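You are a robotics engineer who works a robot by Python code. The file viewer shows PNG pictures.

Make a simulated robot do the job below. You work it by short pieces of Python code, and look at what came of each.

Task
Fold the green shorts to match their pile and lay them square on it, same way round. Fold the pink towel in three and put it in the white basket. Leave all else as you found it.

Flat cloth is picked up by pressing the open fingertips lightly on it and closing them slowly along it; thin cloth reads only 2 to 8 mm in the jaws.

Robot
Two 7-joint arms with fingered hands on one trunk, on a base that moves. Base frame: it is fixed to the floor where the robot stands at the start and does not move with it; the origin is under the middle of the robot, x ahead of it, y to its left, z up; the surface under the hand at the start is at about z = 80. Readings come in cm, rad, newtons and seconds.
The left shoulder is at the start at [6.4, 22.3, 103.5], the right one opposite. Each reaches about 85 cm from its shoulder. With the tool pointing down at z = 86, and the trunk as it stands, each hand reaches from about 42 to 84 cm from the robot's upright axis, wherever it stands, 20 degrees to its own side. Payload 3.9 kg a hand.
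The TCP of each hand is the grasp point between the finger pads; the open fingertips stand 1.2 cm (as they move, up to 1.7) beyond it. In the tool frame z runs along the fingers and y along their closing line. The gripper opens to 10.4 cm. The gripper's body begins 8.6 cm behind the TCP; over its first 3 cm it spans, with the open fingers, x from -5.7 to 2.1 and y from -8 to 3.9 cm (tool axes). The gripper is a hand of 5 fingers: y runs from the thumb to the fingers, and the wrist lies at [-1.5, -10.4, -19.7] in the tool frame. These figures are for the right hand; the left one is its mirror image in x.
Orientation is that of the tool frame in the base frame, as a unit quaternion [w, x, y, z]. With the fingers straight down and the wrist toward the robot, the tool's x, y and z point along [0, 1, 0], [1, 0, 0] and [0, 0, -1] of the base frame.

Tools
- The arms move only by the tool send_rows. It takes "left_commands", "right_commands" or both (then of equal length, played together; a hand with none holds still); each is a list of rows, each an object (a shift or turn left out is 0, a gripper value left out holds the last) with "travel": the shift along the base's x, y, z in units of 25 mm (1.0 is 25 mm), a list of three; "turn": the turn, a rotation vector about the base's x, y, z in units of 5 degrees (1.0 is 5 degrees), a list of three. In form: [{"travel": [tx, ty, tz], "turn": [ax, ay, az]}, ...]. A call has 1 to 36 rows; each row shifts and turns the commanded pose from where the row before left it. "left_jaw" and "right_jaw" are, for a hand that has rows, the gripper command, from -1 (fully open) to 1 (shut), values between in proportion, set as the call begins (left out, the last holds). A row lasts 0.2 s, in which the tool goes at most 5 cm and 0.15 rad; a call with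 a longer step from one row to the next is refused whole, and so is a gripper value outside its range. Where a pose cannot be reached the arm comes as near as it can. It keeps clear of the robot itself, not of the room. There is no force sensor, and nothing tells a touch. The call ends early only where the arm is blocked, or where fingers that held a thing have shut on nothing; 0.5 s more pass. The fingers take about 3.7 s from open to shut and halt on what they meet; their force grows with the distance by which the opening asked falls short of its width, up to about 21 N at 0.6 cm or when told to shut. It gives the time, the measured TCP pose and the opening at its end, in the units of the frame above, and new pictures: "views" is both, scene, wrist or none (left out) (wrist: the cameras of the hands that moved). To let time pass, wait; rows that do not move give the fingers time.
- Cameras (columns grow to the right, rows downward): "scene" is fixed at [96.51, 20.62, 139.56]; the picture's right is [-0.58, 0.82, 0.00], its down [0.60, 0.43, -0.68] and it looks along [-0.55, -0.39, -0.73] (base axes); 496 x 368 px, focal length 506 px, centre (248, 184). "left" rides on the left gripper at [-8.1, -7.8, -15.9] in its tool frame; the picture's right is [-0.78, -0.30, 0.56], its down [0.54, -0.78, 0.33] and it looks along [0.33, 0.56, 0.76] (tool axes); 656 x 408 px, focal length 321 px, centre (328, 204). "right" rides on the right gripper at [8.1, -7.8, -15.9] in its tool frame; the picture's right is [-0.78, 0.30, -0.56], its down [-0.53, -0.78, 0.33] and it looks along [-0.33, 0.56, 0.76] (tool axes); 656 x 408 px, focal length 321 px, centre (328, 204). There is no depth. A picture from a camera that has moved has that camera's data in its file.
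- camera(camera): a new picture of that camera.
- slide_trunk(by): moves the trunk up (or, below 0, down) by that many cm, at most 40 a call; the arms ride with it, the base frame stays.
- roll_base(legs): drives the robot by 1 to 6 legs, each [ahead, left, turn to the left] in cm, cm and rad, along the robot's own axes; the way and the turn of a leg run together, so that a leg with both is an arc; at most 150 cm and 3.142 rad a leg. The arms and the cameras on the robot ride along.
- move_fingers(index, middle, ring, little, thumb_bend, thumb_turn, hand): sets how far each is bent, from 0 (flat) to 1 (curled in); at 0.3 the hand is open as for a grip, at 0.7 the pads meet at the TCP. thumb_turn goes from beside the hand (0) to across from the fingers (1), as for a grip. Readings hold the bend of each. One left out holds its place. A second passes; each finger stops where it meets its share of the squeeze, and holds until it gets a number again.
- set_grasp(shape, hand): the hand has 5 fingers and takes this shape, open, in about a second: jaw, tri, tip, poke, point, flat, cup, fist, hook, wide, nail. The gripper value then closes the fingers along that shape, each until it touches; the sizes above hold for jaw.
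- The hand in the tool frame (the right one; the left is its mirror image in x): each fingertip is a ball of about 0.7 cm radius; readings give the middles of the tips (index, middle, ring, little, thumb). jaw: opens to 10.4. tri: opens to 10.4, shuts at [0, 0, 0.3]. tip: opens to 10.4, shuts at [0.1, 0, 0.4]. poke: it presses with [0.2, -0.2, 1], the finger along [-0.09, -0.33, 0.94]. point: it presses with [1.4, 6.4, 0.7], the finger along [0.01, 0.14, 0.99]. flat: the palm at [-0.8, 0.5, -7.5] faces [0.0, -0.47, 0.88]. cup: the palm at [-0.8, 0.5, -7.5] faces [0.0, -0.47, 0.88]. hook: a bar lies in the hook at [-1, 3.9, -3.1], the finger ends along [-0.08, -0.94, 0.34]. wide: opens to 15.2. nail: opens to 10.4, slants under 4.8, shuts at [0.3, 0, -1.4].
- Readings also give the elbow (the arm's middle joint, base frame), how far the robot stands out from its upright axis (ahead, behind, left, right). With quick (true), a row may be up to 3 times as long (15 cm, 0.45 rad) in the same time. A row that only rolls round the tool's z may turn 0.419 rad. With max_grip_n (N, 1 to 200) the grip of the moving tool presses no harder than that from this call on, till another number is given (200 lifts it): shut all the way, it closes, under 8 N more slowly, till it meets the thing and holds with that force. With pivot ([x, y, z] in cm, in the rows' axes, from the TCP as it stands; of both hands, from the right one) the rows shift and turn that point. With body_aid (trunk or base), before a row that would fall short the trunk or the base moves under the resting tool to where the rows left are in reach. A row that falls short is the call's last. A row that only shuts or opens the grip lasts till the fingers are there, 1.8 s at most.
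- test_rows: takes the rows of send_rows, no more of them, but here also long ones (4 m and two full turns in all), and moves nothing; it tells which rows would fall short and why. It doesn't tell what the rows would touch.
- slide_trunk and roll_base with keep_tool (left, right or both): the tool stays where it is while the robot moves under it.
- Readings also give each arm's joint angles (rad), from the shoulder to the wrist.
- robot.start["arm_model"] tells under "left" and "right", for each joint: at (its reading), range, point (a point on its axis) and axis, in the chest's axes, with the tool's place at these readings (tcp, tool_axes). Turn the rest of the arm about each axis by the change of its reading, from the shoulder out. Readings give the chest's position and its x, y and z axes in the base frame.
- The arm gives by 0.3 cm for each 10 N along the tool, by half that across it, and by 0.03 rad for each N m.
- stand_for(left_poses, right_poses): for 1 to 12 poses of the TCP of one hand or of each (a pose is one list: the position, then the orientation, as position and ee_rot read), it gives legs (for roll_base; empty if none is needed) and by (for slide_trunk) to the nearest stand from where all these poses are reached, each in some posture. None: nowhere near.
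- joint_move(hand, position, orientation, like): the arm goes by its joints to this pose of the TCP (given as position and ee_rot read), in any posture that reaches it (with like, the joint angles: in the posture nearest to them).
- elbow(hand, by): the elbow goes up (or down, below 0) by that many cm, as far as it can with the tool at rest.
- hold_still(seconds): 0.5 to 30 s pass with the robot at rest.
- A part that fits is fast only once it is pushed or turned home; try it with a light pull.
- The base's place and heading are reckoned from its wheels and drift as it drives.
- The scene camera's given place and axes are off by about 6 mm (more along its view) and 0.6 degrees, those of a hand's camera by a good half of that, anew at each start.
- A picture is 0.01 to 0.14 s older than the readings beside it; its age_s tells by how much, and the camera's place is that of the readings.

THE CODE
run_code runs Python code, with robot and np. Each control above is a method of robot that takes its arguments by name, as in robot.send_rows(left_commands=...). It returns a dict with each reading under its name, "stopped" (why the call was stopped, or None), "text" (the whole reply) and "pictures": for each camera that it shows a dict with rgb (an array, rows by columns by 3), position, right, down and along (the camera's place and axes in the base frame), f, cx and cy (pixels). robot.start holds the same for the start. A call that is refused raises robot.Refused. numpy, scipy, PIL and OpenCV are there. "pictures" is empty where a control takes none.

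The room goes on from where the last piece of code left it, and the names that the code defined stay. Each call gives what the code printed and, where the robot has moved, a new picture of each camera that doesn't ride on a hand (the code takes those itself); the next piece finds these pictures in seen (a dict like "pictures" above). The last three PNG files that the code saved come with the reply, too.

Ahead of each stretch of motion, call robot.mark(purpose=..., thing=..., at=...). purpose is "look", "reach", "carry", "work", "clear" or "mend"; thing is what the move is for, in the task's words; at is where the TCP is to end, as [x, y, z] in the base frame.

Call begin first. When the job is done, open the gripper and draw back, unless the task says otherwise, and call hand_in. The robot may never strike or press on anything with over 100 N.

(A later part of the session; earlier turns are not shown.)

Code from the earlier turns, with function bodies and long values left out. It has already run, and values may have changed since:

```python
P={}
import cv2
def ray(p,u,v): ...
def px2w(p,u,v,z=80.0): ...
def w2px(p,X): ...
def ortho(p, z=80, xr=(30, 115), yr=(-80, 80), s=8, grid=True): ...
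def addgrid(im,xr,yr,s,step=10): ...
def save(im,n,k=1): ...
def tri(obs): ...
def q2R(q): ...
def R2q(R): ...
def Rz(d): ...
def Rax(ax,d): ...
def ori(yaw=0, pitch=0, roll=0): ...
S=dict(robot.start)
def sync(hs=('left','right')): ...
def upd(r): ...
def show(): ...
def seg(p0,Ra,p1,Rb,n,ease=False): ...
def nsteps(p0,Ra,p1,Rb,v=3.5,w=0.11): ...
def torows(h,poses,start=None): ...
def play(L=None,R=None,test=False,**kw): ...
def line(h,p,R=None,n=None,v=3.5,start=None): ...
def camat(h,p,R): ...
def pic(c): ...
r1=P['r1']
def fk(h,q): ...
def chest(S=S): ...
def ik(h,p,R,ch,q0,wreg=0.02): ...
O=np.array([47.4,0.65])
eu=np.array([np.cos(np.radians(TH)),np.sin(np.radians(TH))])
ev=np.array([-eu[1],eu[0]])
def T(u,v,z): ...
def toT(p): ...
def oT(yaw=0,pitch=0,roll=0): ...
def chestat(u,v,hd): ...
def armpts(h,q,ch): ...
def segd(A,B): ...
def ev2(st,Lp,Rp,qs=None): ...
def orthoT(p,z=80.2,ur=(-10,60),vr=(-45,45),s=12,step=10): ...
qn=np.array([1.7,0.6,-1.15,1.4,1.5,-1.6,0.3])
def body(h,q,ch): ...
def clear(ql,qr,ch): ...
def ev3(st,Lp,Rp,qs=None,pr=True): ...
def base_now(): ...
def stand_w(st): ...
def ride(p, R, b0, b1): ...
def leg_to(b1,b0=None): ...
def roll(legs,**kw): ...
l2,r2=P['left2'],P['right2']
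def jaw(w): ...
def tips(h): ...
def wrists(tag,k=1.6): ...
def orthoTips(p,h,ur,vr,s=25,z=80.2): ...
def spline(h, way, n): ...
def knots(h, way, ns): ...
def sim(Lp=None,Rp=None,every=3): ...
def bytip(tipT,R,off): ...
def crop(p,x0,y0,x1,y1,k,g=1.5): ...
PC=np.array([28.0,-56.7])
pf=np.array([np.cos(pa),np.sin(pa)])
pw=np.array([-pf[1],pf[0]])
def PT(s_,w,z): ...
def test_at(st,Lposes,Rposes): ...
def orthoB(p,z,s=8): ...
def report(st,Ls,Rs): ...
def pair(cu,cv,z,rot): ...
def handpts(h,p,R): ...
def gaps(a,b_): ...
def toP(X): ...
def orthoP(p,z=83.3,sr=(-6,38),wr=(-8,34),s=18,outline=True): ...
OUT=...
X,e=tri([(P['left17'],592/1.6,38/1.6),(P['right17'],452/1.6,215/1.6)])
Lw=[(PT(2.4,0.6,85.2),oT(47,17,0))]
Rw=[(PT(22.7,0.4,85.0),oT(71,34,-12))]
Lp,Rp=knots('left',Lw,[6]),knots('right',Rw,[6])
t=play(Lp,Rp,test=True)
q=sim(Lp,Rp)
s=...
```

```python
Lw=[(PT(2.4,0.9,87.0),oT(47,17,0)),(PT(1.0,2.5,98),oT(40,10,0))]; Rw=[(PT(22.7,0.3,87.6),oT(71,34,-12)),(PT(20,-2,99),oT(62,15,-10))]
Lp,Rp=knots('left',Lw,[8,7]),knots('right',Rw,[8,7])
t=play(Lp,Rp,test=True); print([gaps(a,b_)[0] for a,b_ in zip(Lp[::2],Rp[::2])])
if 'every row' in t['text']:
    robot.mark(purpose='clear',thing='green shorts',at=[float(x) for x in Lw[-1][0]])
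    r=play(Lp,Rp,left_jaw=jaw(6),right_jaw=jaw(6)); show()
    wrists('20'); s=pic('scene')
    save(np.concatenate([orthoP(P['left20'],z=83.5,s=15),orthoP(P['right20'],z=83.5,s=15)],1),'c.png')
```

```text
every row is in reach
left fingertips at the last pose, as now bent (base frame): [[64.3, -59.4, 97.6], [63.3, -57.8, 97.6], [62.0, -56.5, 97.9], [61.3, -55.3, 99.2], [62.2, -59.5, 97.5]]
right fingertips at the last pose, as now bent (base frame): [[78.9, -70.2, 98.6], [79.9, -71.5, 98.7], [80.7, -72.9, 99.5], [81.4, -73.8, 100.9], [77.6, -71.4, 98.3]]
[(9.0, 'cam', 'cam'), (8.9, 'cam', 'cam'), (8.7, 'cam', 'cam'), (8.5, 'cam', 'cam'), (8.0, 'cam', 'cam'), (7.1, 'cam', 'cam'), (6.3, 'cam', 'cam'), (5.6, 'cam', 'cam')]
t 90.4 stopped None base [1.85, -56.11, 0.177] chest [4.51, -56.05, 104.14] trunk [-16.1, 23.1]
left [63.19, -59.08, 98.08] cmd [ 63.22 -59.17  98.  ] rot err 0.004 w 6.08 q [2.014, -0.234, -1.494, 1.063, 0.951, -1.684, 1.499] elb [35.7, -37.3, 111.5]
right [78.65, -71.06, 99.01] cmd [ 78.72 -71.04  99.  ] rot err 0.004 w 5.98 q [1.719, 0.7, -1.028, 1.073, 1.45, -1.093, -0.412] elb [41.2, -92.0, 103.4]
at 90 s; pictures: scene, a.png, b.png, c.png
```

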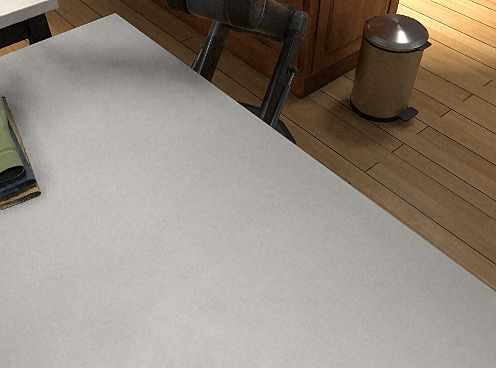

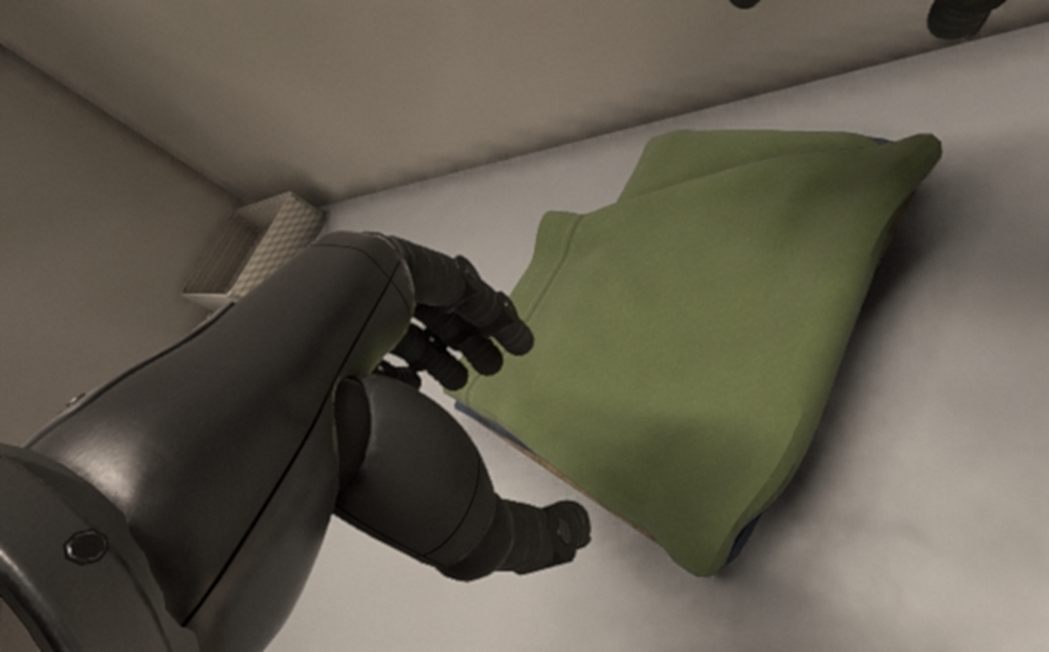

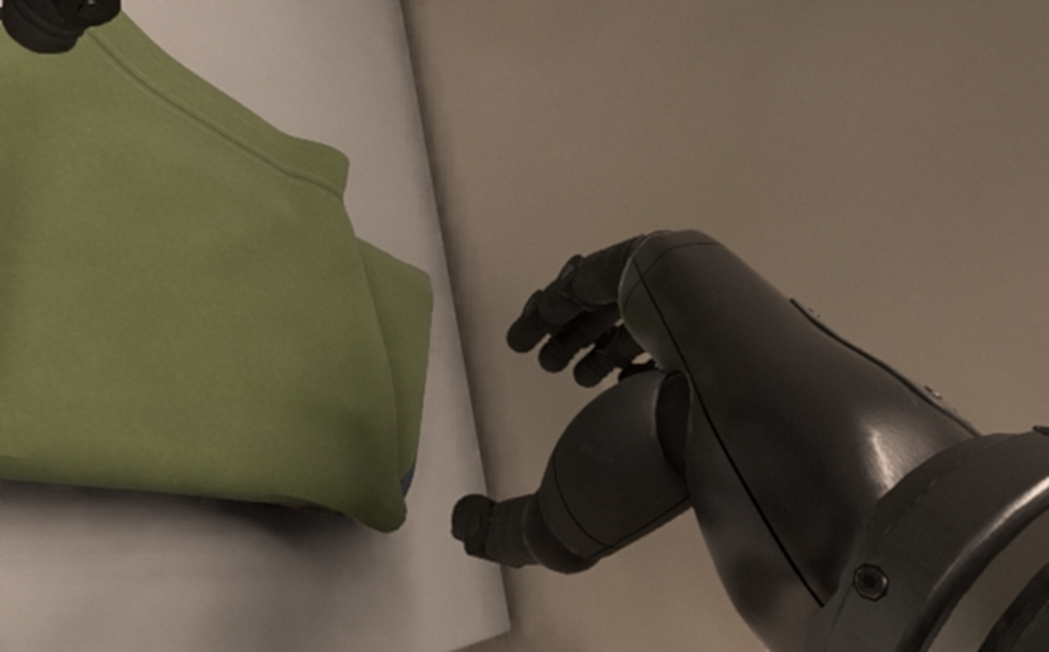

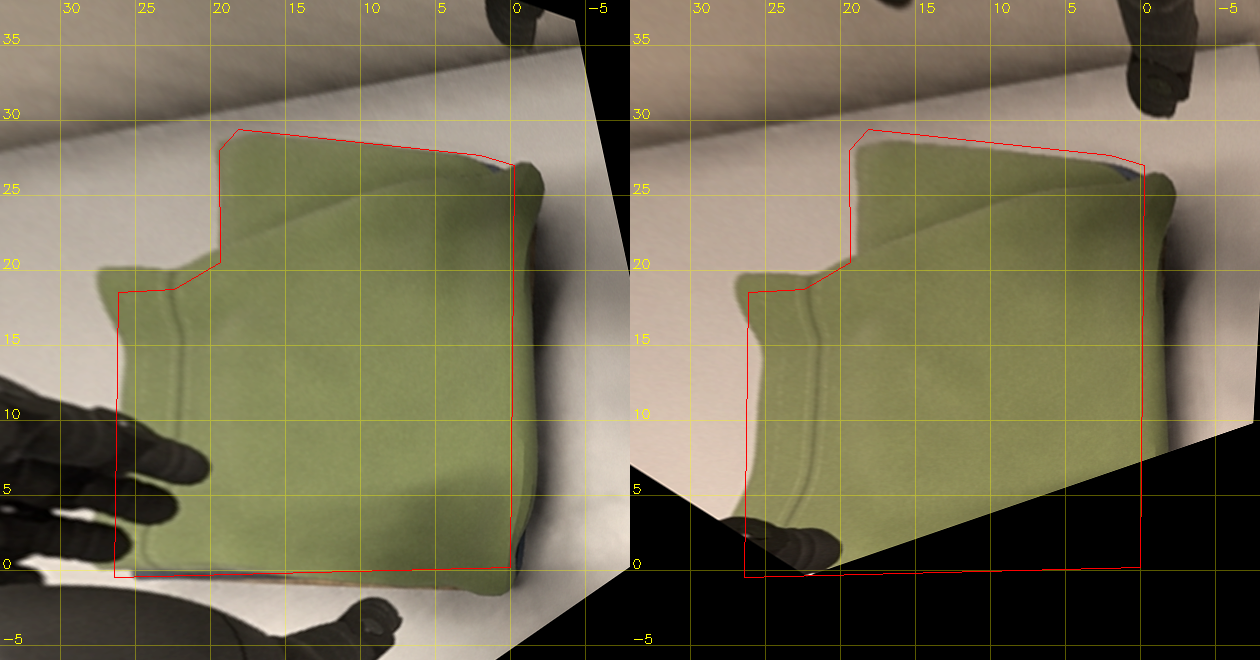

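```python
def handmask(h):
    m=np.zeros((408,656),np.uint8)
    poly=np.array([(322,180),(395,143),(450,140),(520,200),(610,270),(656,262),(656,408),(470,408),(430,310),(370,345),(320,378),(275,392),(262,350),(280,300),(325,280),(322,250),(310,220)])
    if h=='left': poly[:,0]=656-poly[:,0]
    cv2.fillPoly(m,[poly.astype(np.int32)],1); return m
HM={h:handmask(h) for h in ('left','right')}
def vis(h,p,R,X):
    c=camat(h,p,R); uv=w2px(c,X); a=(X-c['position'])@c['along']
    ok=(a>1)&(uv[:,0]>5)&(uv[:,0]<651)&(uv[:,1]>5)&(uv[:,1]<403)
    ii=np.clip(uv.astype(int),0,[655,407]); return (ok&(HM[h][ii[:,1],ii[:,0]]==0)).mean()
XX=np.array([T(u,v,81) for u in np.linspace(-2,26,8) for v in np.linspace(36,67,8)])
st3=(-34,0,28); ch=chestat(*st3); res=[]
for h in ('left','right'):
  for u in (-2,6,14,22):
    for v in (30,38,46):
      for z in (97,104):
        for yaw in (0,20,40,60,80):
          for pt in (0,-15):
            res.append((round(vis(h,T(u,v,z),oT(yaw,pt,0),XX),2),h,u,v,z,yaw,pt))
res.sort(reverse=True)
for h in ('left','right'):
  for x in [x for x in res if x[1]==h][:10]:
    q,e=ik(h,T(*x[2:5]),oT(x[5],x[6],0),ch,qn); A=armpts(h,q,ch); print(x,'err %.1f'%e,'elbow',np.round(np.r_[toT(A[1]),A[1][2]]),np.round(q,1))
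```

```text
(np.float64(1.0), 'left', -2, 30, 104, 80, 0) err 0.0 elbow [-24.  44. 123.] [ 2.5  0.4 -1.7  1.9  1.8 -2.   2.3]
(np.float64(0.95), 'left', -2, 46, 104, 60, -15) err 0.0 elbow [-30.  53. 112.] [ 2.1  0.8 -1.3  1.7  1.5 -2.   1.3]
(np.float64(0.95), 'left', -2, 38, 104, 80, 0) err 0.0 elbow [-28.  48. 120.] [ 2.4  0.6 -1.7  1.9  1.6 -2.   2. ]
(np.float64(0.94), 'left', -2, 46, 104, 60, 0) err 0.0 elbow [-31.  53. 111.] [ 2.1  0.9 -1.3  1.9  1.3 -2.   1.4]
(np.float64(0.92), 'left', -2, 38, 104, 60, 0) err 0.0 elbow [-28.  51. 115.] [ 2.2  0.7 -1.4  2.   1.4 -2.   1.7]
(np.float64(0.91), 'left', -2, 46, 104, 80, -15) err 0.0 elbow [-31.  52. 115.] [ 2.3  0.8 -1.5  1.7  1.6 -2.   1.7]
(np.float64(0.91), 'left', -2, 38, 97, 80, 0) err 0.0 elbow [-26.  50. 115.] [ 2.2  0.6 -1.7  2.   1.5 -2.   2.2]
(np.float64(0.91), 'left', -2, 30, 97, 80, 0) err 0.0 elbow [-21.  46. 118.] [ 2.3  0.4 -1.7  2.   1.6 -2.   2.4]
(np.float64(0.89), 'left', -2, 46, 104, 40, 0) err 0.0 elbow [-32.  54. 107.] [ 1.9  0.9 -1.   1.9  1.2 -1.9  1.1]
(np.float64(0.89), 'left', -2, 38, 104, 60, -15) err 0.0 elbow [-28.  52. 114.] [ 2.2  0.7 -1.4  1.8  1.6 -2.   1.6]
(np.float64(0.98), 'right', 14, 30, 104, 60, 0) err 0.0 elbow [ 12.  -7. 110.] [ 1.9  0.2 -1.2  1.4  1.3 -1.5  0.6]
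(np.float64(0.98), 'right', 6, 30, 104, 40, 0) err 0.0 elbow [ 10.  -4. 113.] [ 2.   0.1 -1.2  1.6  1.2 -1.7  1.2]
(np.float64(0.97), 'right', 22, 30, 104, 80, 0) err 0.0 elbow [ 12.  -6. 110.] [ 1.9  0.2 -1.1  1.   1.5 -1.4 -0.1]
(np.float64(0.97), 'right', 14, 38, 104, 60, 0) err 0.0 elbow [  9.   0. 112.] [ 2.  -0.  -1.2  1.   1.3 -1.4  0.5]
(np.float64(0.95), 'right', 14, 30, 104, 80, 0) err 0.0 elbow [ 13.  -8. 110.] [ 1.9  0.2 -1.2  1.3  1.5 -1.4  0.2]
(np.float64(0.95), 'right', -2, 38, 104, 20, 0) err 0.0 elbow [  0.   5. 119.] [ 2.3 -0.3 -1.5  1.2  1.4 -1.7  1.6]
(np.float64(0.94), 'right', 22, 46, 104, 80, -15) err 7.3 elbow [ -0.   9. 113.] [ 2.1 -0.4 -1.6  0.1  1.8 -1.2 -0.4]
(np.float64(0.94), 'right', 22, 38, 104, 80, 0) err 0.0 elbow [  5.   5. 113.] [ 2.  -0.2 -1.1  0.3  1.5 -1.4 -0.4]
(np.float64(0.94), 'right', 14, 38, 104, 60, -15) err 0.0 elbow [  1.   7. 115.] [ 2.1 -0.3 -1.3  0.4  1.4 -1.6  0.2]
(np.float64(0.94), 'right', 14, 38, 104, 40, -15) err 0.0 elbow [  1.   7. 115.] [ 2.1 -0.3 -1.3  0.4  1.4 -1.6  0.5]
at 90 s; pictures: none, as the robot has not moved
```

```python
print('bin',toT(px2w(seen['scene'],405,118,0)))
b3=stand_w(st3); b0=base_now()
LL=(T(-1,38,103),oT(55,0,0)); RR=(T(25,22,103),oT(72,0,0))
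ev3(st3,LL,RR)
a,b_=ride(*LL,b3,b0),ride(*RR,b3,b0)
Lp=line('left',*a,n=14); Rp=line('right',*b_,n=14)
t=play(Lp,Rp,test=True); q=sim(Lp,Rp); print(q); print([gaps(x,y)[0] for x,y in zip(Lp[::2],Rp[::2])]); print(leg_to(b3))
```

```text
bin [-117.61454021  -51.46487675]
(-34, 0, 28) errs 0.0 0.0 clr 10.9 qL [ 2.11  0.72 -1.32  2.01  1.35 -1.99  1.62] qR [ 1.86  0.42 -1.08  1.23  1.45 -1.46  0.04]
every row is in reach
left fingertips at the last pose, as now bent (base frame): [[48.1, -28.2, 102.6], [47.1, -26.8, 102.6], [46.2, -25.5, 103.0], [45.5, -24.2, 104.2], [41.8, -32.2, 102.7]]
right fingertips at the last pose, as now bent (base frame): [[66.4, -49.9, 102.6], [67.8, -50.9, 102.6], [69.2, -51.8, 103.0], [70.4, -52.5, 104.2], [62.5, -56.3, 102.7]]
2  l err 0.0 elb [ -4. -34. 112.] wr [ 14. -58. 117.] r err 0.0 elb [ 16. -91. 104.] wr [ 37. -72. 117.] clr 1.3
5  l err 0.0 elb [ -7. -27. 112.] wr [  9. -52. 119.] r err 0.0 elb [ 16. -89. 105.] wr [ 34. -68. 119.] clr 3.8
8  l err 0.0 elb [-12. -21. 112.] wr [  4. -46. 120.] r err 0.0 elb [ 17. -87. 106.] wr [ 31. -64. 121.] clr 6.8
11  l err 0.0 elb [-18. -16. 113.] wr [ -1. -40. 122.] r err 0.0 elb [ 17. -84. 108.] wr [ 28. -60. 122.] clr 9.6
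13  l err 0.0 elb [-20. -15. 113.] wr [ -3. -38. 123.] r err 0.0 elb [ 16. -83. 108.] wr [ 27. -59. 123.] clr 10.9
{'left': array([ 2.11286143,  0.73459689, -1.31976284,  2.01970804,  1.3559545 ,
       -1.98713   ,  1.61392794]), 'right': array([ 1.88592093,  0.42932855, -1.12406058,  1.24023296,  1.48257326,
       -1.43527001,  0.04854634])}
[(5.8, 'cam', 'cam'), (6.6, 'cam', 'cam'), (8.1, 'cam', 'cam'), (10.0, 'cam', 'cam'), (12.1, 'cam', 'cam'), (14.0, 'cam', 'cam'), (15.6, 'cam', 'cam')]
[25.98602700590971, 60.63209377714435, 0.07432741228718348]
at 90 s; pictures: scene
```

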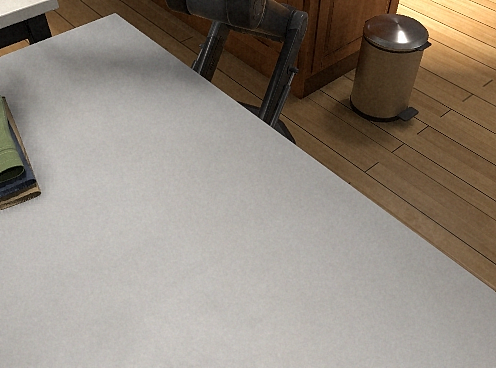

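```python
robot.mark(purpose='reach',thing='pink towel',at=[float(x) for x in LL[0]])
r=play(Lp,Rp); show()
P['left21a']=pic('left'); P['right21a']=pic('right')
r=roll([leg_to(b3)]); show(); print(b3,S['stands out'])
wrists('21',2)
save(np.clip(np.concatenate([orthoT(P['left21'],z=81,ur=(-8,35),vr=(28,72),s=15,step=5),orthoT(P['right21'],z=81,ur=(-8,35),vr=(28,72),s=15,step=5)],1)*1.5,0,255).astype(np.uint8),'c.png')
```

```text
t 94.4 stopped None base [1.85, -56.11, 0.177] chest [4.47, -55.8, 104.06] trunk [-16.1, 23.1]
left [44.82, -29.89, 103.0] cmd [ 44.91 -30.06 103.  ] rot err 0.006 w 6.08 q [2.375, 0.756, -1.621, 2.025, 1.489, -1.792, 1.649] elb [20.8, -8.9, 117.8]
right [64.76, -53.19, 103.02] cmd [ 64.75 -53.26 103.  ] rot err 0.006 w 5.98 q [1.883, 0.435, -1.108, 1.257, 1.473, -1.443, 0.054] elb [43.8, -83.8, 107.9]
roll took 3.799999999999997 None
t 98.2 stopped None base [15.43, 7.96, 0.24] chest [17.82, 8.43, 104.07] trunk [-16.0, 23.1]
left [56.52, 36.7, 103.13] cmd [ 56.52  36.7  103.13] rot err 0.000 w 6.08 q [2.377, 0.752, -1.62, 2.023, 1.491, -1.794, 1.649] elb [31.3, 56.3, 117.9]
right [77.76, 14.7, 103.03] cmd [ 77.76  14.7  103.03] rot err 0.000 w 5.98 q [1.883, 0.435, -1.108, 1.253, 1.477, -1.45, 0.054] elb [58.8, -16.9, 108.0]
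[14.35332598  8.64483185  0.25132741] [70.0, 43.0, 50.0, 42.0]
at 98 s; pictures: scene, a.png, b.png, c.png
```

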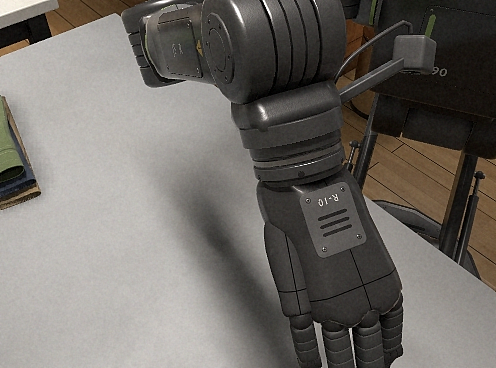

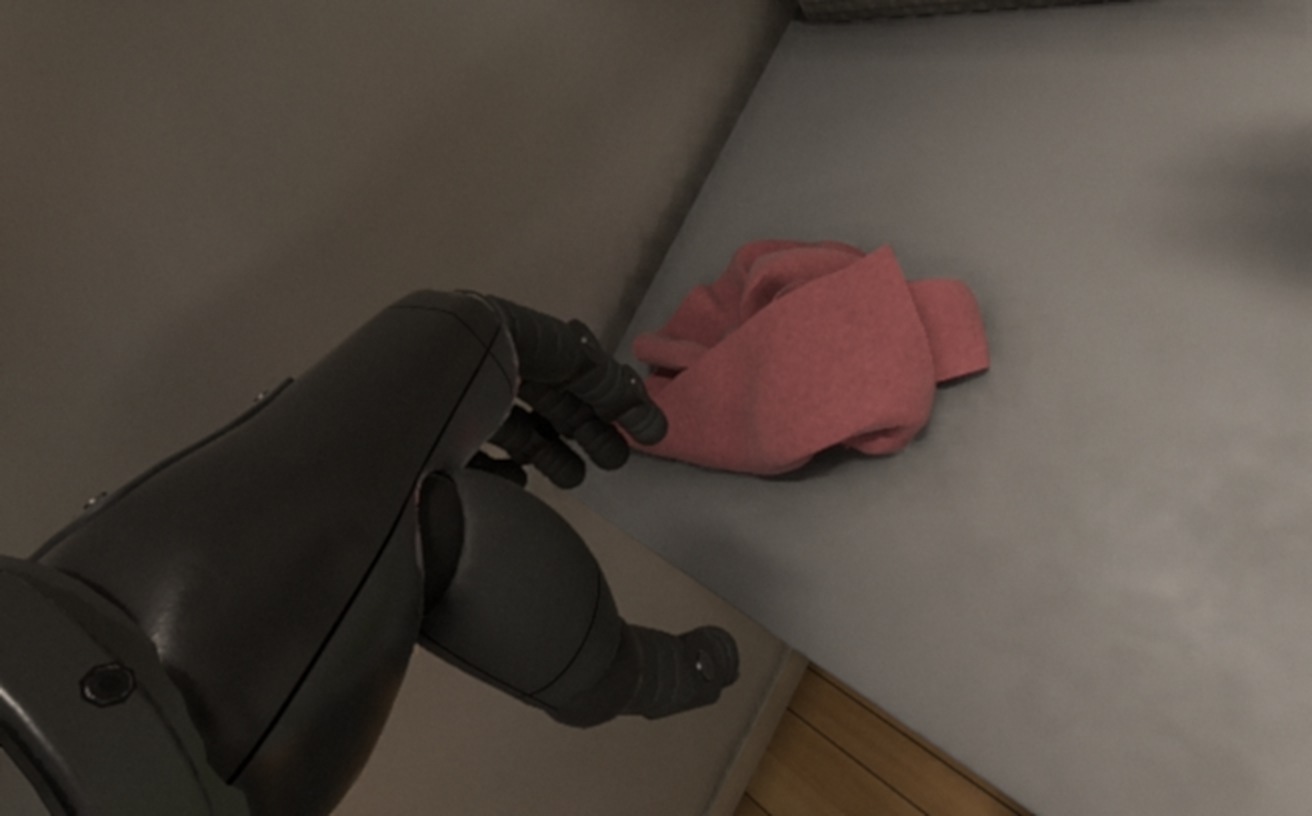

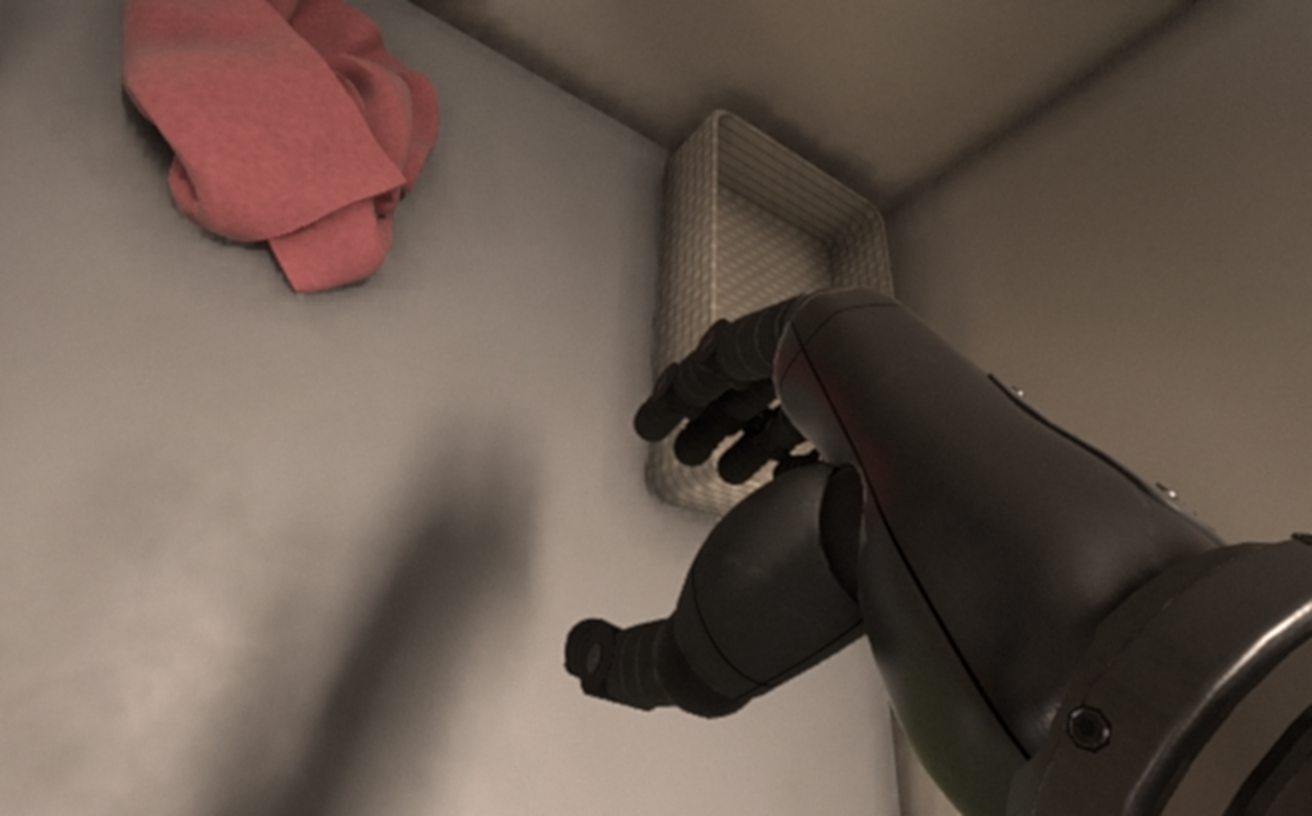

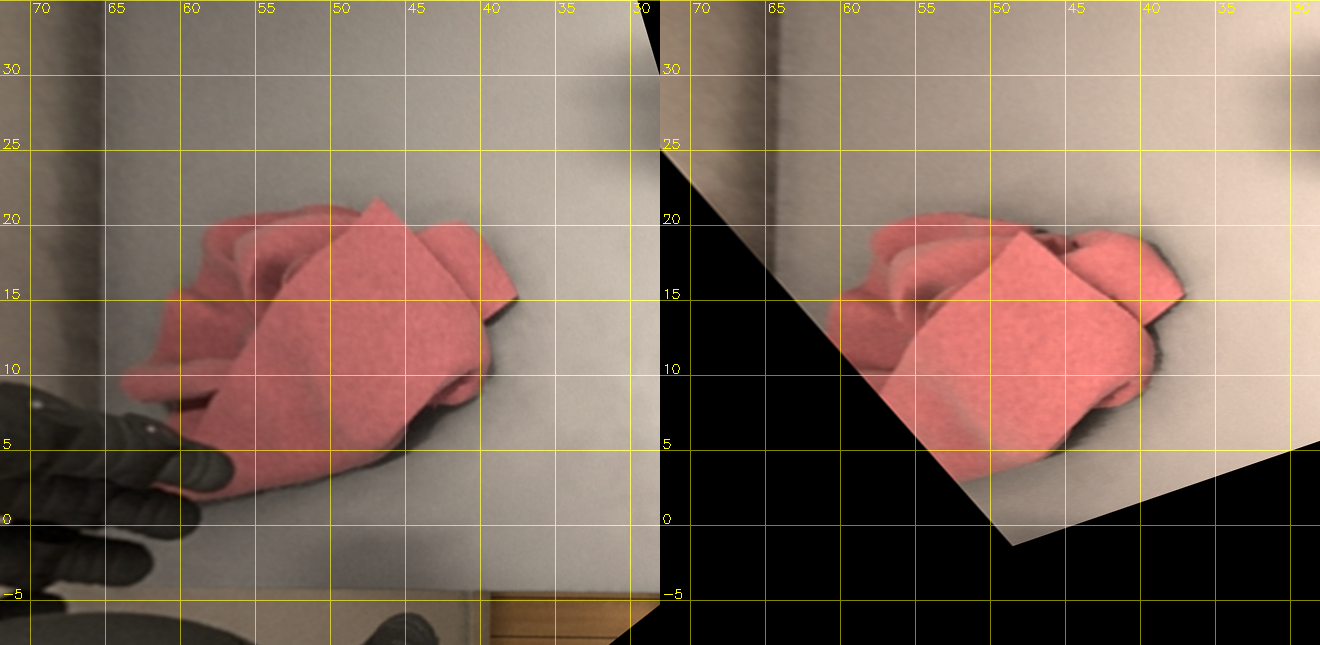

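```python
l21,r21=P['left21'],P['right21']
save(crop(l21,295,105,510,255,6,1.8),'a.png'); save(crop(r21,45,0,240,160,6,1.4),'b.png'); save(crop(l2,200,235,400,405,5,2.0),'c.png')
for k,obs in dict(C1=[(l21,444.5,122.5),(r21,202.5,90.5)],C3=[(l21,494.5,184.5),(r21,148.5,146.5)]).items():
    X,e=tri(obs); print(k,np.round(toT(X),1),round(X[2],1),e)
for k,obs in dict(C1=[(l21,444.5,122.5),(r21,202.5,90.5),(l2,500/1.6,401/1.6)],C3=[(l21,494.5,184.5),(r21,148.5,146.5),(l2,611/1.6,462/1.6)]).items():
    X,e=tri(obs); print(k,np.round(toT(X),1),round(X[2],1),e)
print('C3 from l2',toT(px2w(l2,611/1.6,462/1.6,80.5)),'C2',toT(px2w(l2,343/1.6,626/1.6,80.5)))
print('table edge',toT(px2w(l21,450,365,80)),'wall edge',toT(px2w(l21,360,75,80)), toT(px2w(r21,270,36,80)))
```

```text
C1 [19.2 43.9] 85.7 [array([0.6, 0.8]), array([ 0.7, -0.7])]
C3 [15.5 37.6] 79.9 [array([0.3, 0.4]), array([ 0.4, -0.3])]
C1 [18.7 43.8] 86.3 [array([-1.5,  2.3]), array([-2.6, -4.4]), array([ 3.7, -5.6])]
C3 [15.1 37.6] 80.4 [array([-1.7,  1.6]), array([-2.7, -3.5]), array([ 3.3, -5. ])]
C3 from l2 [14.54489319 37.97245238] C2 [-0.47791531 63.98065118]
table edge [-5.03422736 33.70305742] wall edge [28.46824573 66.22264129] [27.95537097 65.87956111]
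at 98 s; pictures: a.png, b.png, c.png
```

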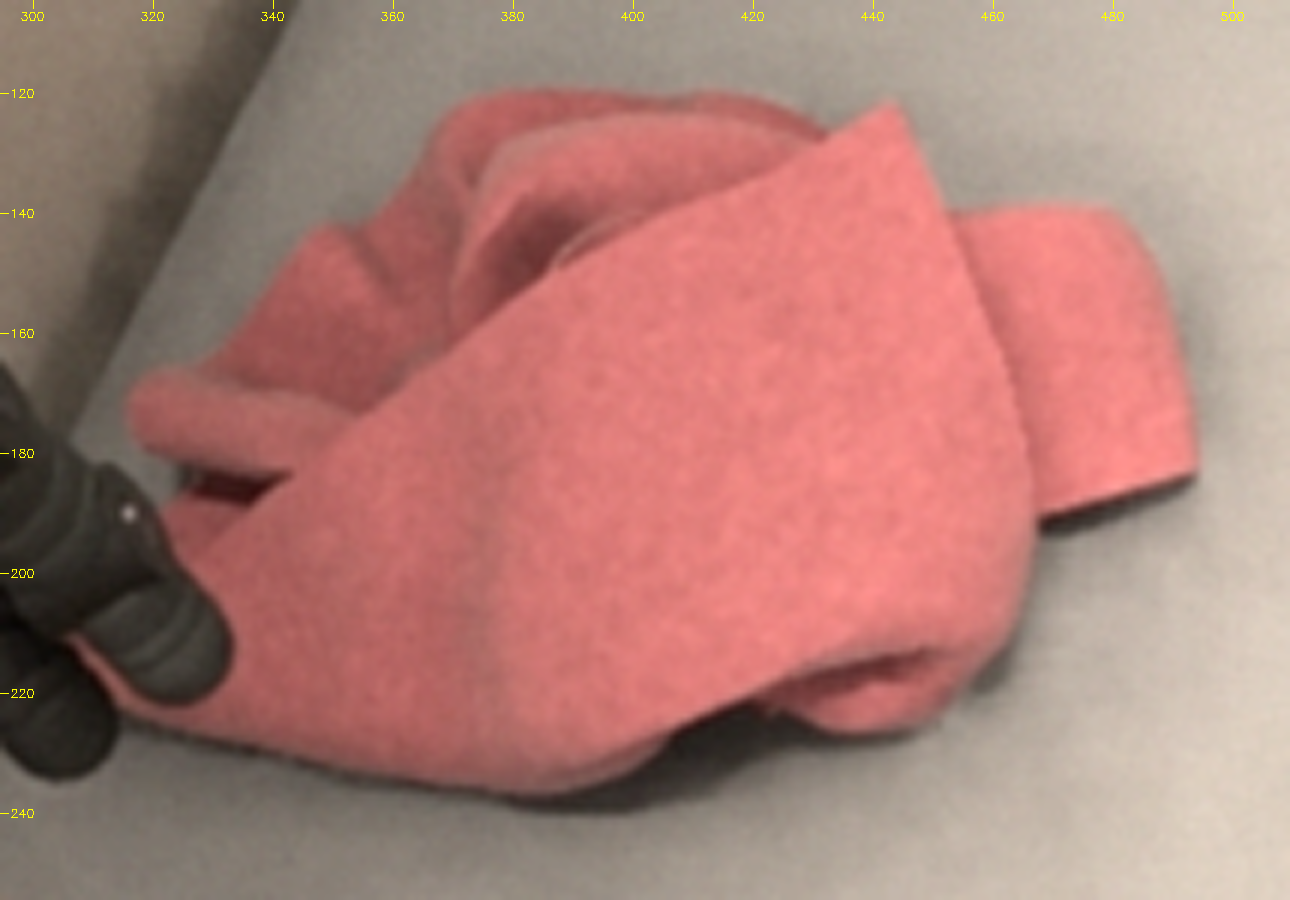

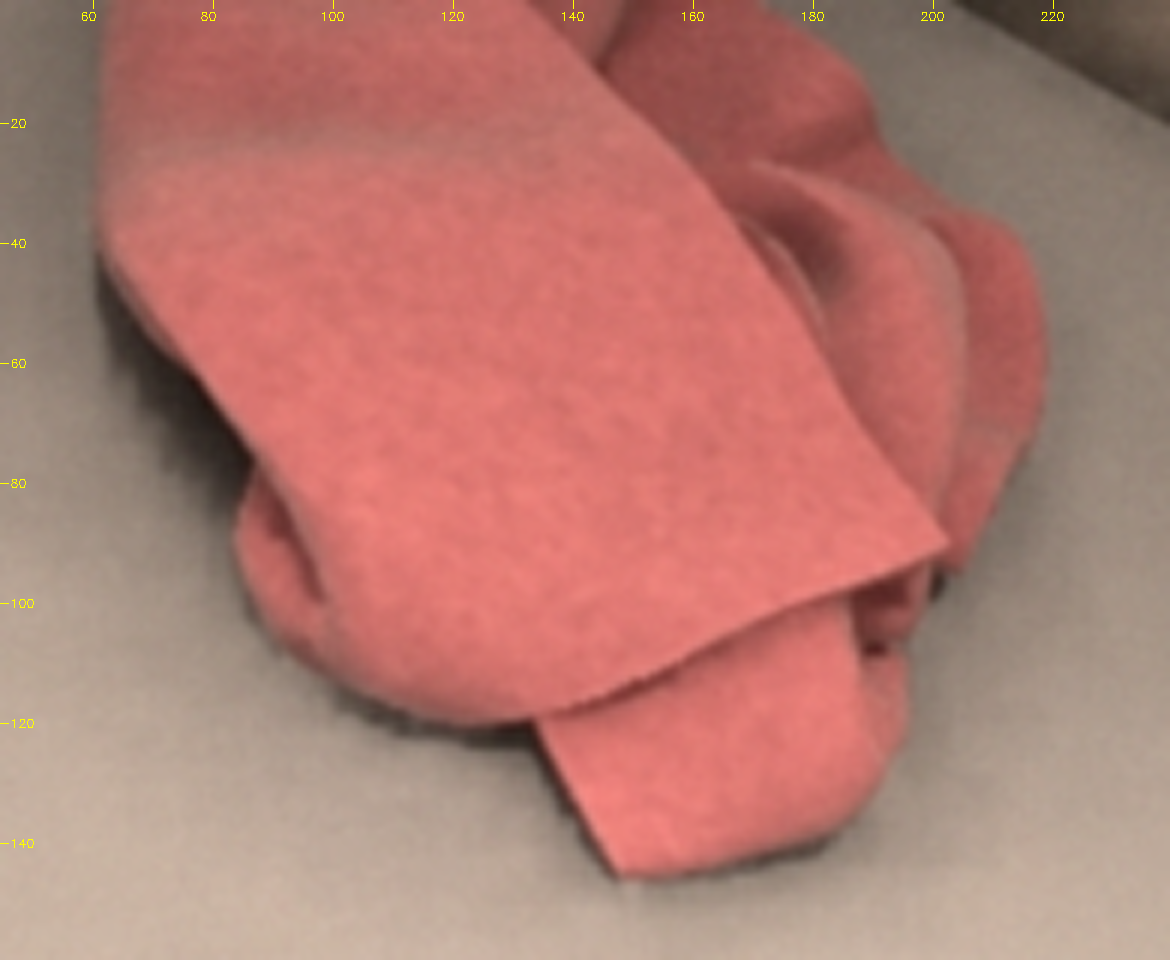

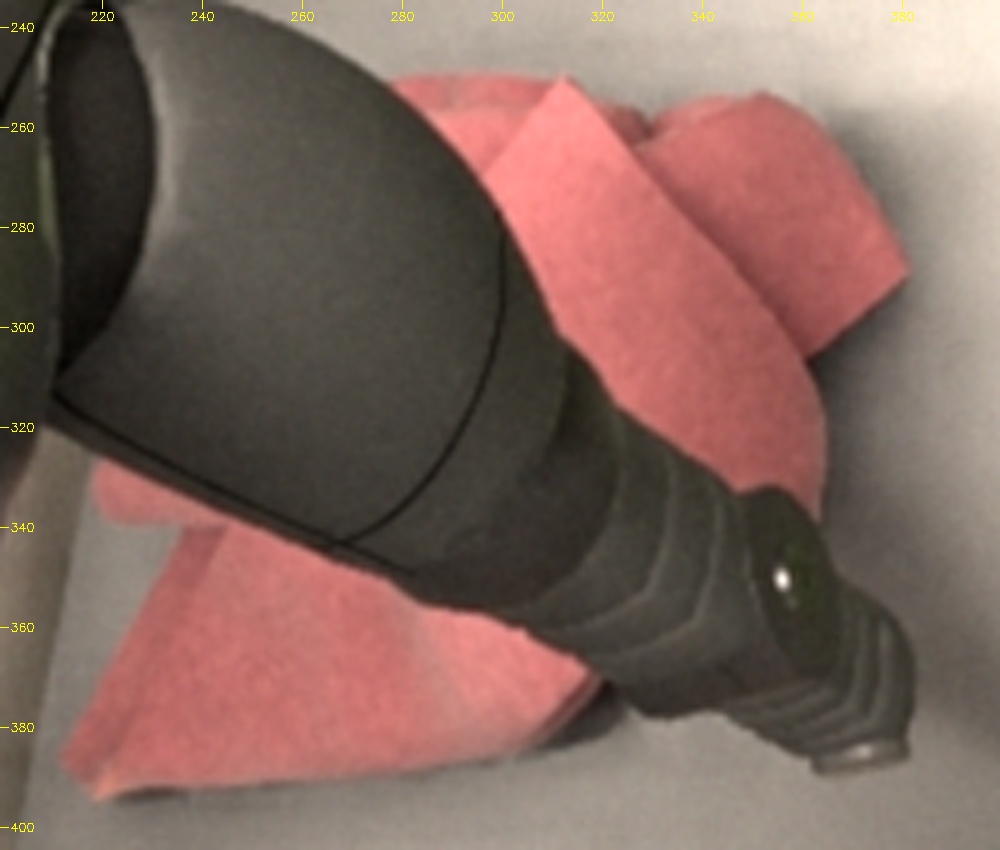

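```python
def curve3d(pa,A,pb,B,n=40):
    B=np.array(B,float); t=np.linspace(0,len(B)-1,400); Bi=np.stack([np.interp(t,np.arange(len(B)),B[:,k]) for k in (0,1)],1)
    Db=np.array([ray(pb,*b) for b in Bi]); base=pb['position']-pa['position']; out=[]
    for a in A:
        da=ray(pa,*a); nrm=np.cross(base,da); nrm/=np.linalg.norm(nrm); e=np.abs(Db@nrm); j=e.argmin()
        X,_=tri([(pa,*a),(pb,*Bi[j])]); out.append(np.r_[toT(X),X[2],e[j]*321])
    return np.round(out,1)
ca=lambda x,y:(295+x/6-.5,105+y/6-.5); cb=lambda x,y:(45+x/6-.5,y/6-.5)
print('e1');print(curve3d(l21,[ca(*p) for p in [(893,100),(830,133),(740,180),(640,216),(555,272),(470,330),(400,385)]],r21,[cb(*p) for p in [(950,541),(905,480),(850,405),(805,305),(745,235),(690,160),(605,75),(530,0)]]))
print('e2');print(curve3d(l21,[ca(*p) for p in [(893,100),(925,160),(950,220),(985,315),(1015,400),(1035,490)]],r21,[cb(*p) for p in [(950,541),(880,578),(790,612),(690,662),(600,705),(520,722),(450,728),(380,700)]]))
print('tab near edge');print(curve3d(l21,[ca(*p) for p in [(1197,470),(1120,490),(1040,518)]],r21,[cb(*p) for p in [(625,880),(580,800),(535,720),(515,685)]]))
print('tab far edge');print(curve3d(l21,[ca(*p) for p in [(1197,470),(1185,380),(1165,290),(1135,225),(1090,205),(1020,207),(960,213)]],r21,[cb(*p) for p in [(625,880),(720,870),(820,840),(870,790),(868,720),(858,660),(848,595)]]))
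```

```text
e1
[[16.5 41.2 91.4  0. ]
 [16.3 42.6 90.3  0. ]
 [12.  39.5 97.4  0. ]
 [13.5 44.4 91.5  1.5]
 [13.2 47.6 88.5  1.6]
 [12.9 51.8 84.5  1.5]
 [12.4 56.5 79.8  0.5]]
e2
[[19.2 44.  85.9  2.6]
 [18.5 43.3 85.3  0.1]
 [17.6 42.5 84.8  0.1]
 [16.3 41.4 83.9  0. ]
 [15.1 40.5 82.9  0.1]
 [13.9 39.9 81.7  0. ]]
tab near edge
[[14.8 37.  82.6  0. ]
 [13.8 37.9 83.3  0. ]
 [13.  39.1 82.9  0. ]]
tab far edge
[[15.8 37.8 79.8  0. ]
 [17.4 38.7 80.1  0.1]
 [18.7 39.5 81.1  0. ]
 [19.  39.8 83.2  0. ]
 [18.5 40.2 84.7  0. ]
 [18.1 41.2 85.1  0. ]
 [17.7 42.3 85.1  0. ]]
at 98 s; pictures: none, as the robot has not moved
```

```python
LL=(T(16.5,43.5,94),oT(-25,-18,0)); RR=(T(11,25,89),oT(55,0,0))
Lp=line('left',*LL,n=16); Rp=line('right',*RR,n=11); Rp+=[Rp[-1]]*5
t=play(Lp,Rp,test=True); q=sim(Lp,Rp); print(q); print([gaps(x,y)[0] for x,y in zip(Lp[::2],Rp[::2])])
```

```text
every row is in reach
left fingertips at the last pose, as now bent (base frame): [[76.0, 36.6, 92.4], [77.0, 37.9, 92.4], [78.2, 39.0, 92.8], [79.6, 39.8, 93.8], [70.8, 41.5, 94.8]]
right fingertips at the last pose, as now bent (base frame): [[66.4, 25.3, 88.6], [67.5, 24.1, 88.6], [68.7, 22.9, 89.0], [69.7, 21.9, 90.2], [61.2, 19.9, 88.7]]
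2  l err 0.0 elb [-28.  51. 116.] wr [ -5.  32. 122.] r err 0.0 elb [ 16. -15. 106.] wr [ 20.  12. 120.] clr 7.1
5  l err 0.0 elb [-27.  51. 115.] wr [ -2.  36. 121.] r err 0.0 elb [ 16. -15. 104.] wr [ 14.  13. 115.] clr 4.3
8  l err 0.0 elb [-25.  51. 113.] wr [  3.  40. 119.] r err 0.0 elb [ 15. -13. 102.] wr [  9.  15. 111.] clr 6.6
11  l err 0.0 elb [-21.  49. 111.] wr [  8.  44. 118.] r err 0.0 elb [ 15. -12. 101.] wr [  6.  16. 109.] clr 9.8
14  l err 0.0 elb [-17.  47. 110.] wr [ 13.  46. 116.] r err 0.0 elb [ 15. -12. 101.] wr [  6.  16. 109.] clr 11.1
15  l err 0.0 elb [-16.  46. 109.] wr [ 14.  46. 116.] r err 0.0 elb [ 15. -12. 101.] wr [  6.  16. 109.] clr 11.3
{'left': array([ 1.95348148,  0.41324616, -1.50969061,  0.93149755,  1.7540439 ,
       -1.47782163, -0.37492308]), 'right': array([ 1.66891427,  0.37634099, -1.29344292,  1.86349001,  1.02651151,
       -1.45496318,  0.95100809])}
[(15.2, 'cam', 'cam'), (12.5, 'cam', 'cam'), (10.3, 'cam', 'cam'), (10.3, 'cam', 'cam'), (12.6, 'cam', 'cam'), (15.4, 'cam', 'cam'), (17.0, 'cam', 'cam'), (18.6, 'cam', 'cam')]
at 98 s; pictures: scene
```

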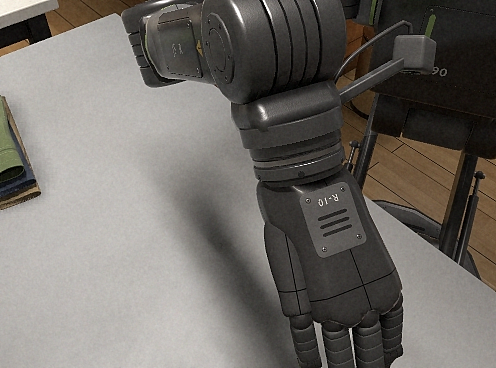

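```python
robot.mark(purpose='reach',thing='pink towel',at=[float(x) for x in LL[0]])
r=play(Lp,Rp,left_jaw=jaw(5.5),right_jaw=jaw(5)); show(); print(toT(S['left_elbow']))
wrists('22',2)
```

```text
t 101.8 stopped None base [15.43, 7.98, 0.24] chest [17.9, 8.6, 104.04] trunk [-16.0, 23.1]
left [73.68, 39.17, 93.88] cmd [73.67 39.05 94.  ] rot err 0.005 w 5.4 q [1.969, 0.428, -1.532, 0.956, 1.777, -1.464, -0.367] elb [42.4, 49.6, 109.7]
right [63.97, 22.49, 88.94] cmd [63.97 22.36 89.  ] rot err 0.005 w 5.01 q [1.688, 0.382, -1.309, 1.873, 1.042, -1.445, 0.965] elb [59.3, -15.0, 101.6]
[-16.37001144  46.40178041]
at 102 s; pictures: scene, a.png, b.png
```

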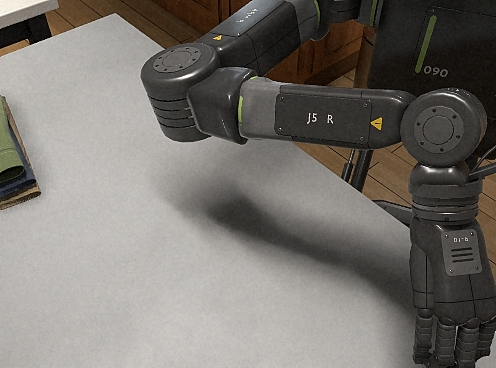

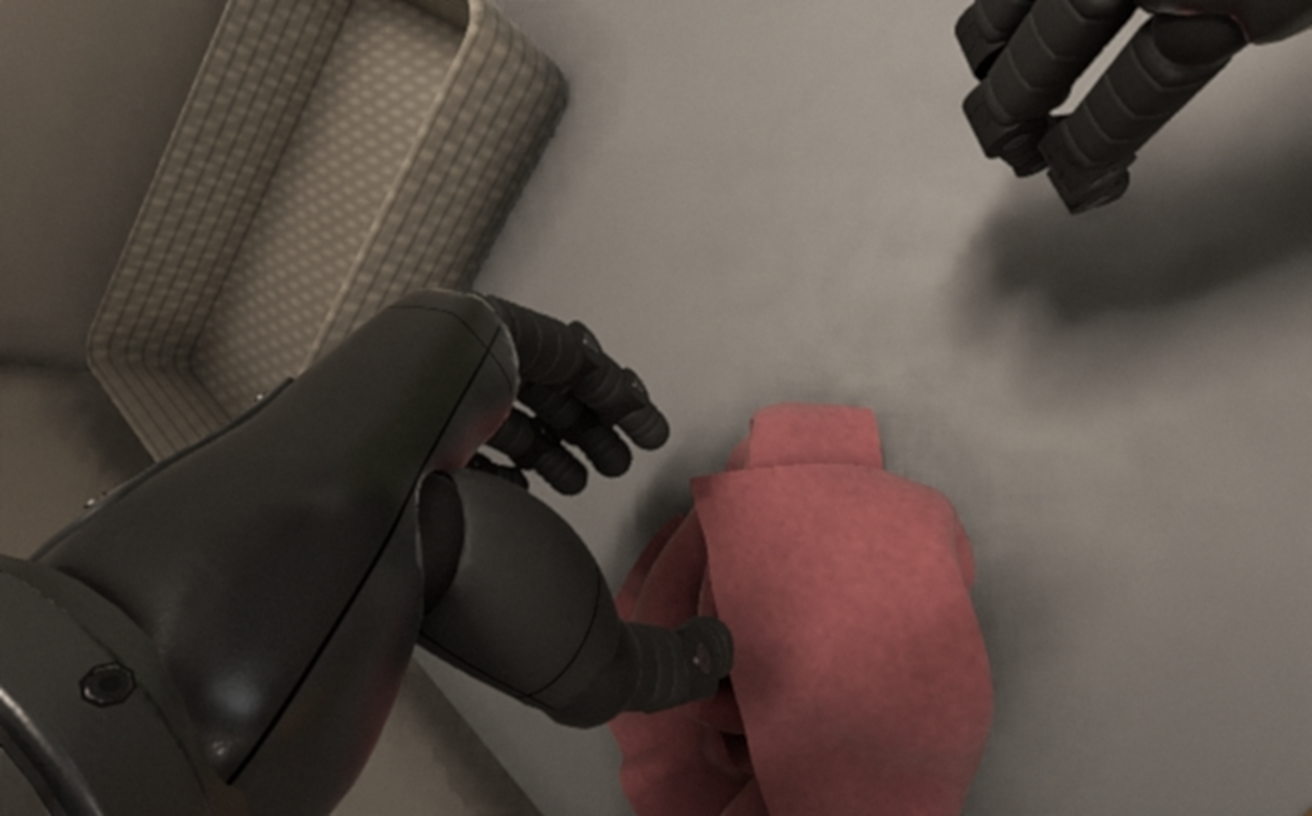

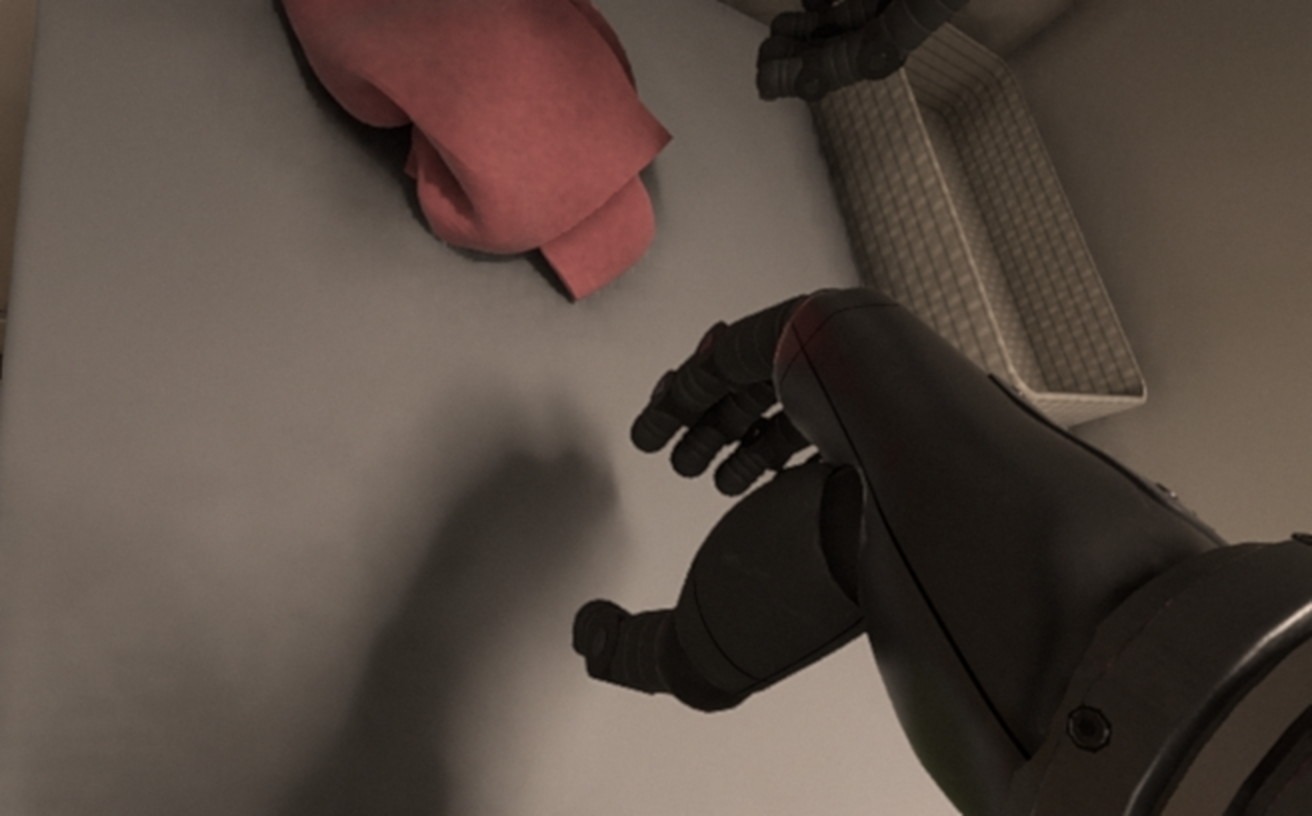

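```python
l22,r22=P['left22'],P['right22']
save(crop(l22,295,190,500,408,5,1.9),'a.png'); save(crop(r22,130,0,350,165,5,1.9),'b.png')
for k,obs in dict(C1=[(l21,444,122),(r21,202.5,90),(l22,346,239),(r22,336.5,68.5)],C3=[(l21,494,183.5),(r21,148.5,146.5),(l22,436,204),(r22,287.5,150.5)]).items():
    X,e=tri(obs); print(k,np.round(toT(X),1),round(X[2],1),e)
h2=lambda L:[(x/2-.25,y/2-.25) for x,y in L]
e2_l22=h2([(692,479),(720,471),(750,466),(800,464),(850,465),(885,470),(920,482),(945,495)])
e2_r22=h2([(674,137),(660,155),(638,175),(605,205),(570,230),(540,247),(510,254),(470,250),(440,238)])
e2_r21=[cb(*p) for p in [(950,541),(880,578),(790,612),(690,662),(600,705),(520,722),(450,728),(380,700)]]
print('e2 r22');print(curve3d(l22,e2_l22,r22,e2_r22)); print('e2 r21');print(curve3d(l22,e2_l22,r21,e2_r21))
e1_l22=h2([(692,479),(698,510),(708,550),(716,600),(735,685),(748,750),(765,810)])
print('e1');print(curve3d(l22,e1_l22,l21,[ca(*p) for p in [(893,100),(830,133),(740,180),(640,216),(555,272),(470,330),(400,385),(300,465),(200,550)]]))
print(curve3d(l22,e1_l22,r21,[cb(*p) for p in [(950,541),(905,480),(850,405),(805,305),(745,235),(690,160),(605,75),(530,0)]]))
tabf=h2([(872,408),(830,405),(790,403),(765,408),(752,418),(750,440),(748,465)])
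print('tab far');print(curve3d(l22,tabf,r21,[cb(*p) for p in [(625,880),(720,870),(820,840),(870,790),(868,720),(858,660),(848,595)]]))
print('tab near');print(curve3d(l22,h2([(872,408),(880,435),(885,468)]),r22,h2([(575,302),(558,275),(540,248),(525,225)])))
```

```text
C1 [19.3 44. ] 85.7 [array([0.8, 1.1]), array([ 1.2, -0.1]), array([0.4, 0.2]), array([ 0., -1.])]
C3 [15.5 37.6] 80.0 [array([1.3, 0.9]), array([ 0.6, -0.4]), array([-0.2,  0.6]), array([ 0.1, -0.5])]
e2 r22
[[19.9 44.5 83.9  0. ]
 [18.7 43.2 84.9  0. ]
 [17.6 42.2 85.1  0. ]
 [16.3 41.2 83.3  0. ]
 [14.7 40.1 82.2  0. ]
 [13.4 39.5 81.3  0.1]
 [12.  39.2 80.8  0.1]
 [10.8 39.  80.9  0.1]]
e2 r21
[[19.2 44.  85.7  1.1]
 [18.5 43.1 85.6  0.1]
 [17.6 42.2 85.2  0. ]
 [16.1 41.1 84.1  0. ]
 [14.6 40.1 82.5  0.1]
 [13.4 39.5 81.6  0. ]
 [12.  39.2 80.7  0. ]
 [10.9 39.  81.1  0.3]]
e1
[[19.  43.8 86.5  0.1]
 [18.1 44.7 86.7  0. ]
 [16.7 45.6 87.1  0.1]
 [15.1 46.7 88.   0.1]
 [12.9 49.  87.5  0.1]
 [11.2 51.2 86.4  0. ]
 [ 9.4 53.1 85.5  0.1]]
[[19.2 44.  85.7  1.1]
 [18.5 45.2 85.   0. ]
 [17.1 46.2 85.4  0. ]
 [15.3 47.1 86.9  0. ]
 [13.  49.4 86.6  0. ]
 [11.2 51.8 85.3  0.1]
 [ 9.4 53.7 84.5  0. ]]
tab far
[[15.6 37.5 80.1  0. ]
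 [17.2 38.4 80.3  0. ]
 [18.7 39.3 81.3  0. ]
 [18.8 39.9 83.8  0. ]
 [17.7 40.1 88.   2.3]
 [17.7 41.  86.7  1.4]
 [17.7 42.2 85.1  0.2]]
tab near
[[15.6 37.5 79.9  0.6]
 [14.5 38.4 80.6  0. ]
 [13.5 39.5 81.1  0. ]]
at 102 s; pictures: a.png, b.png
```

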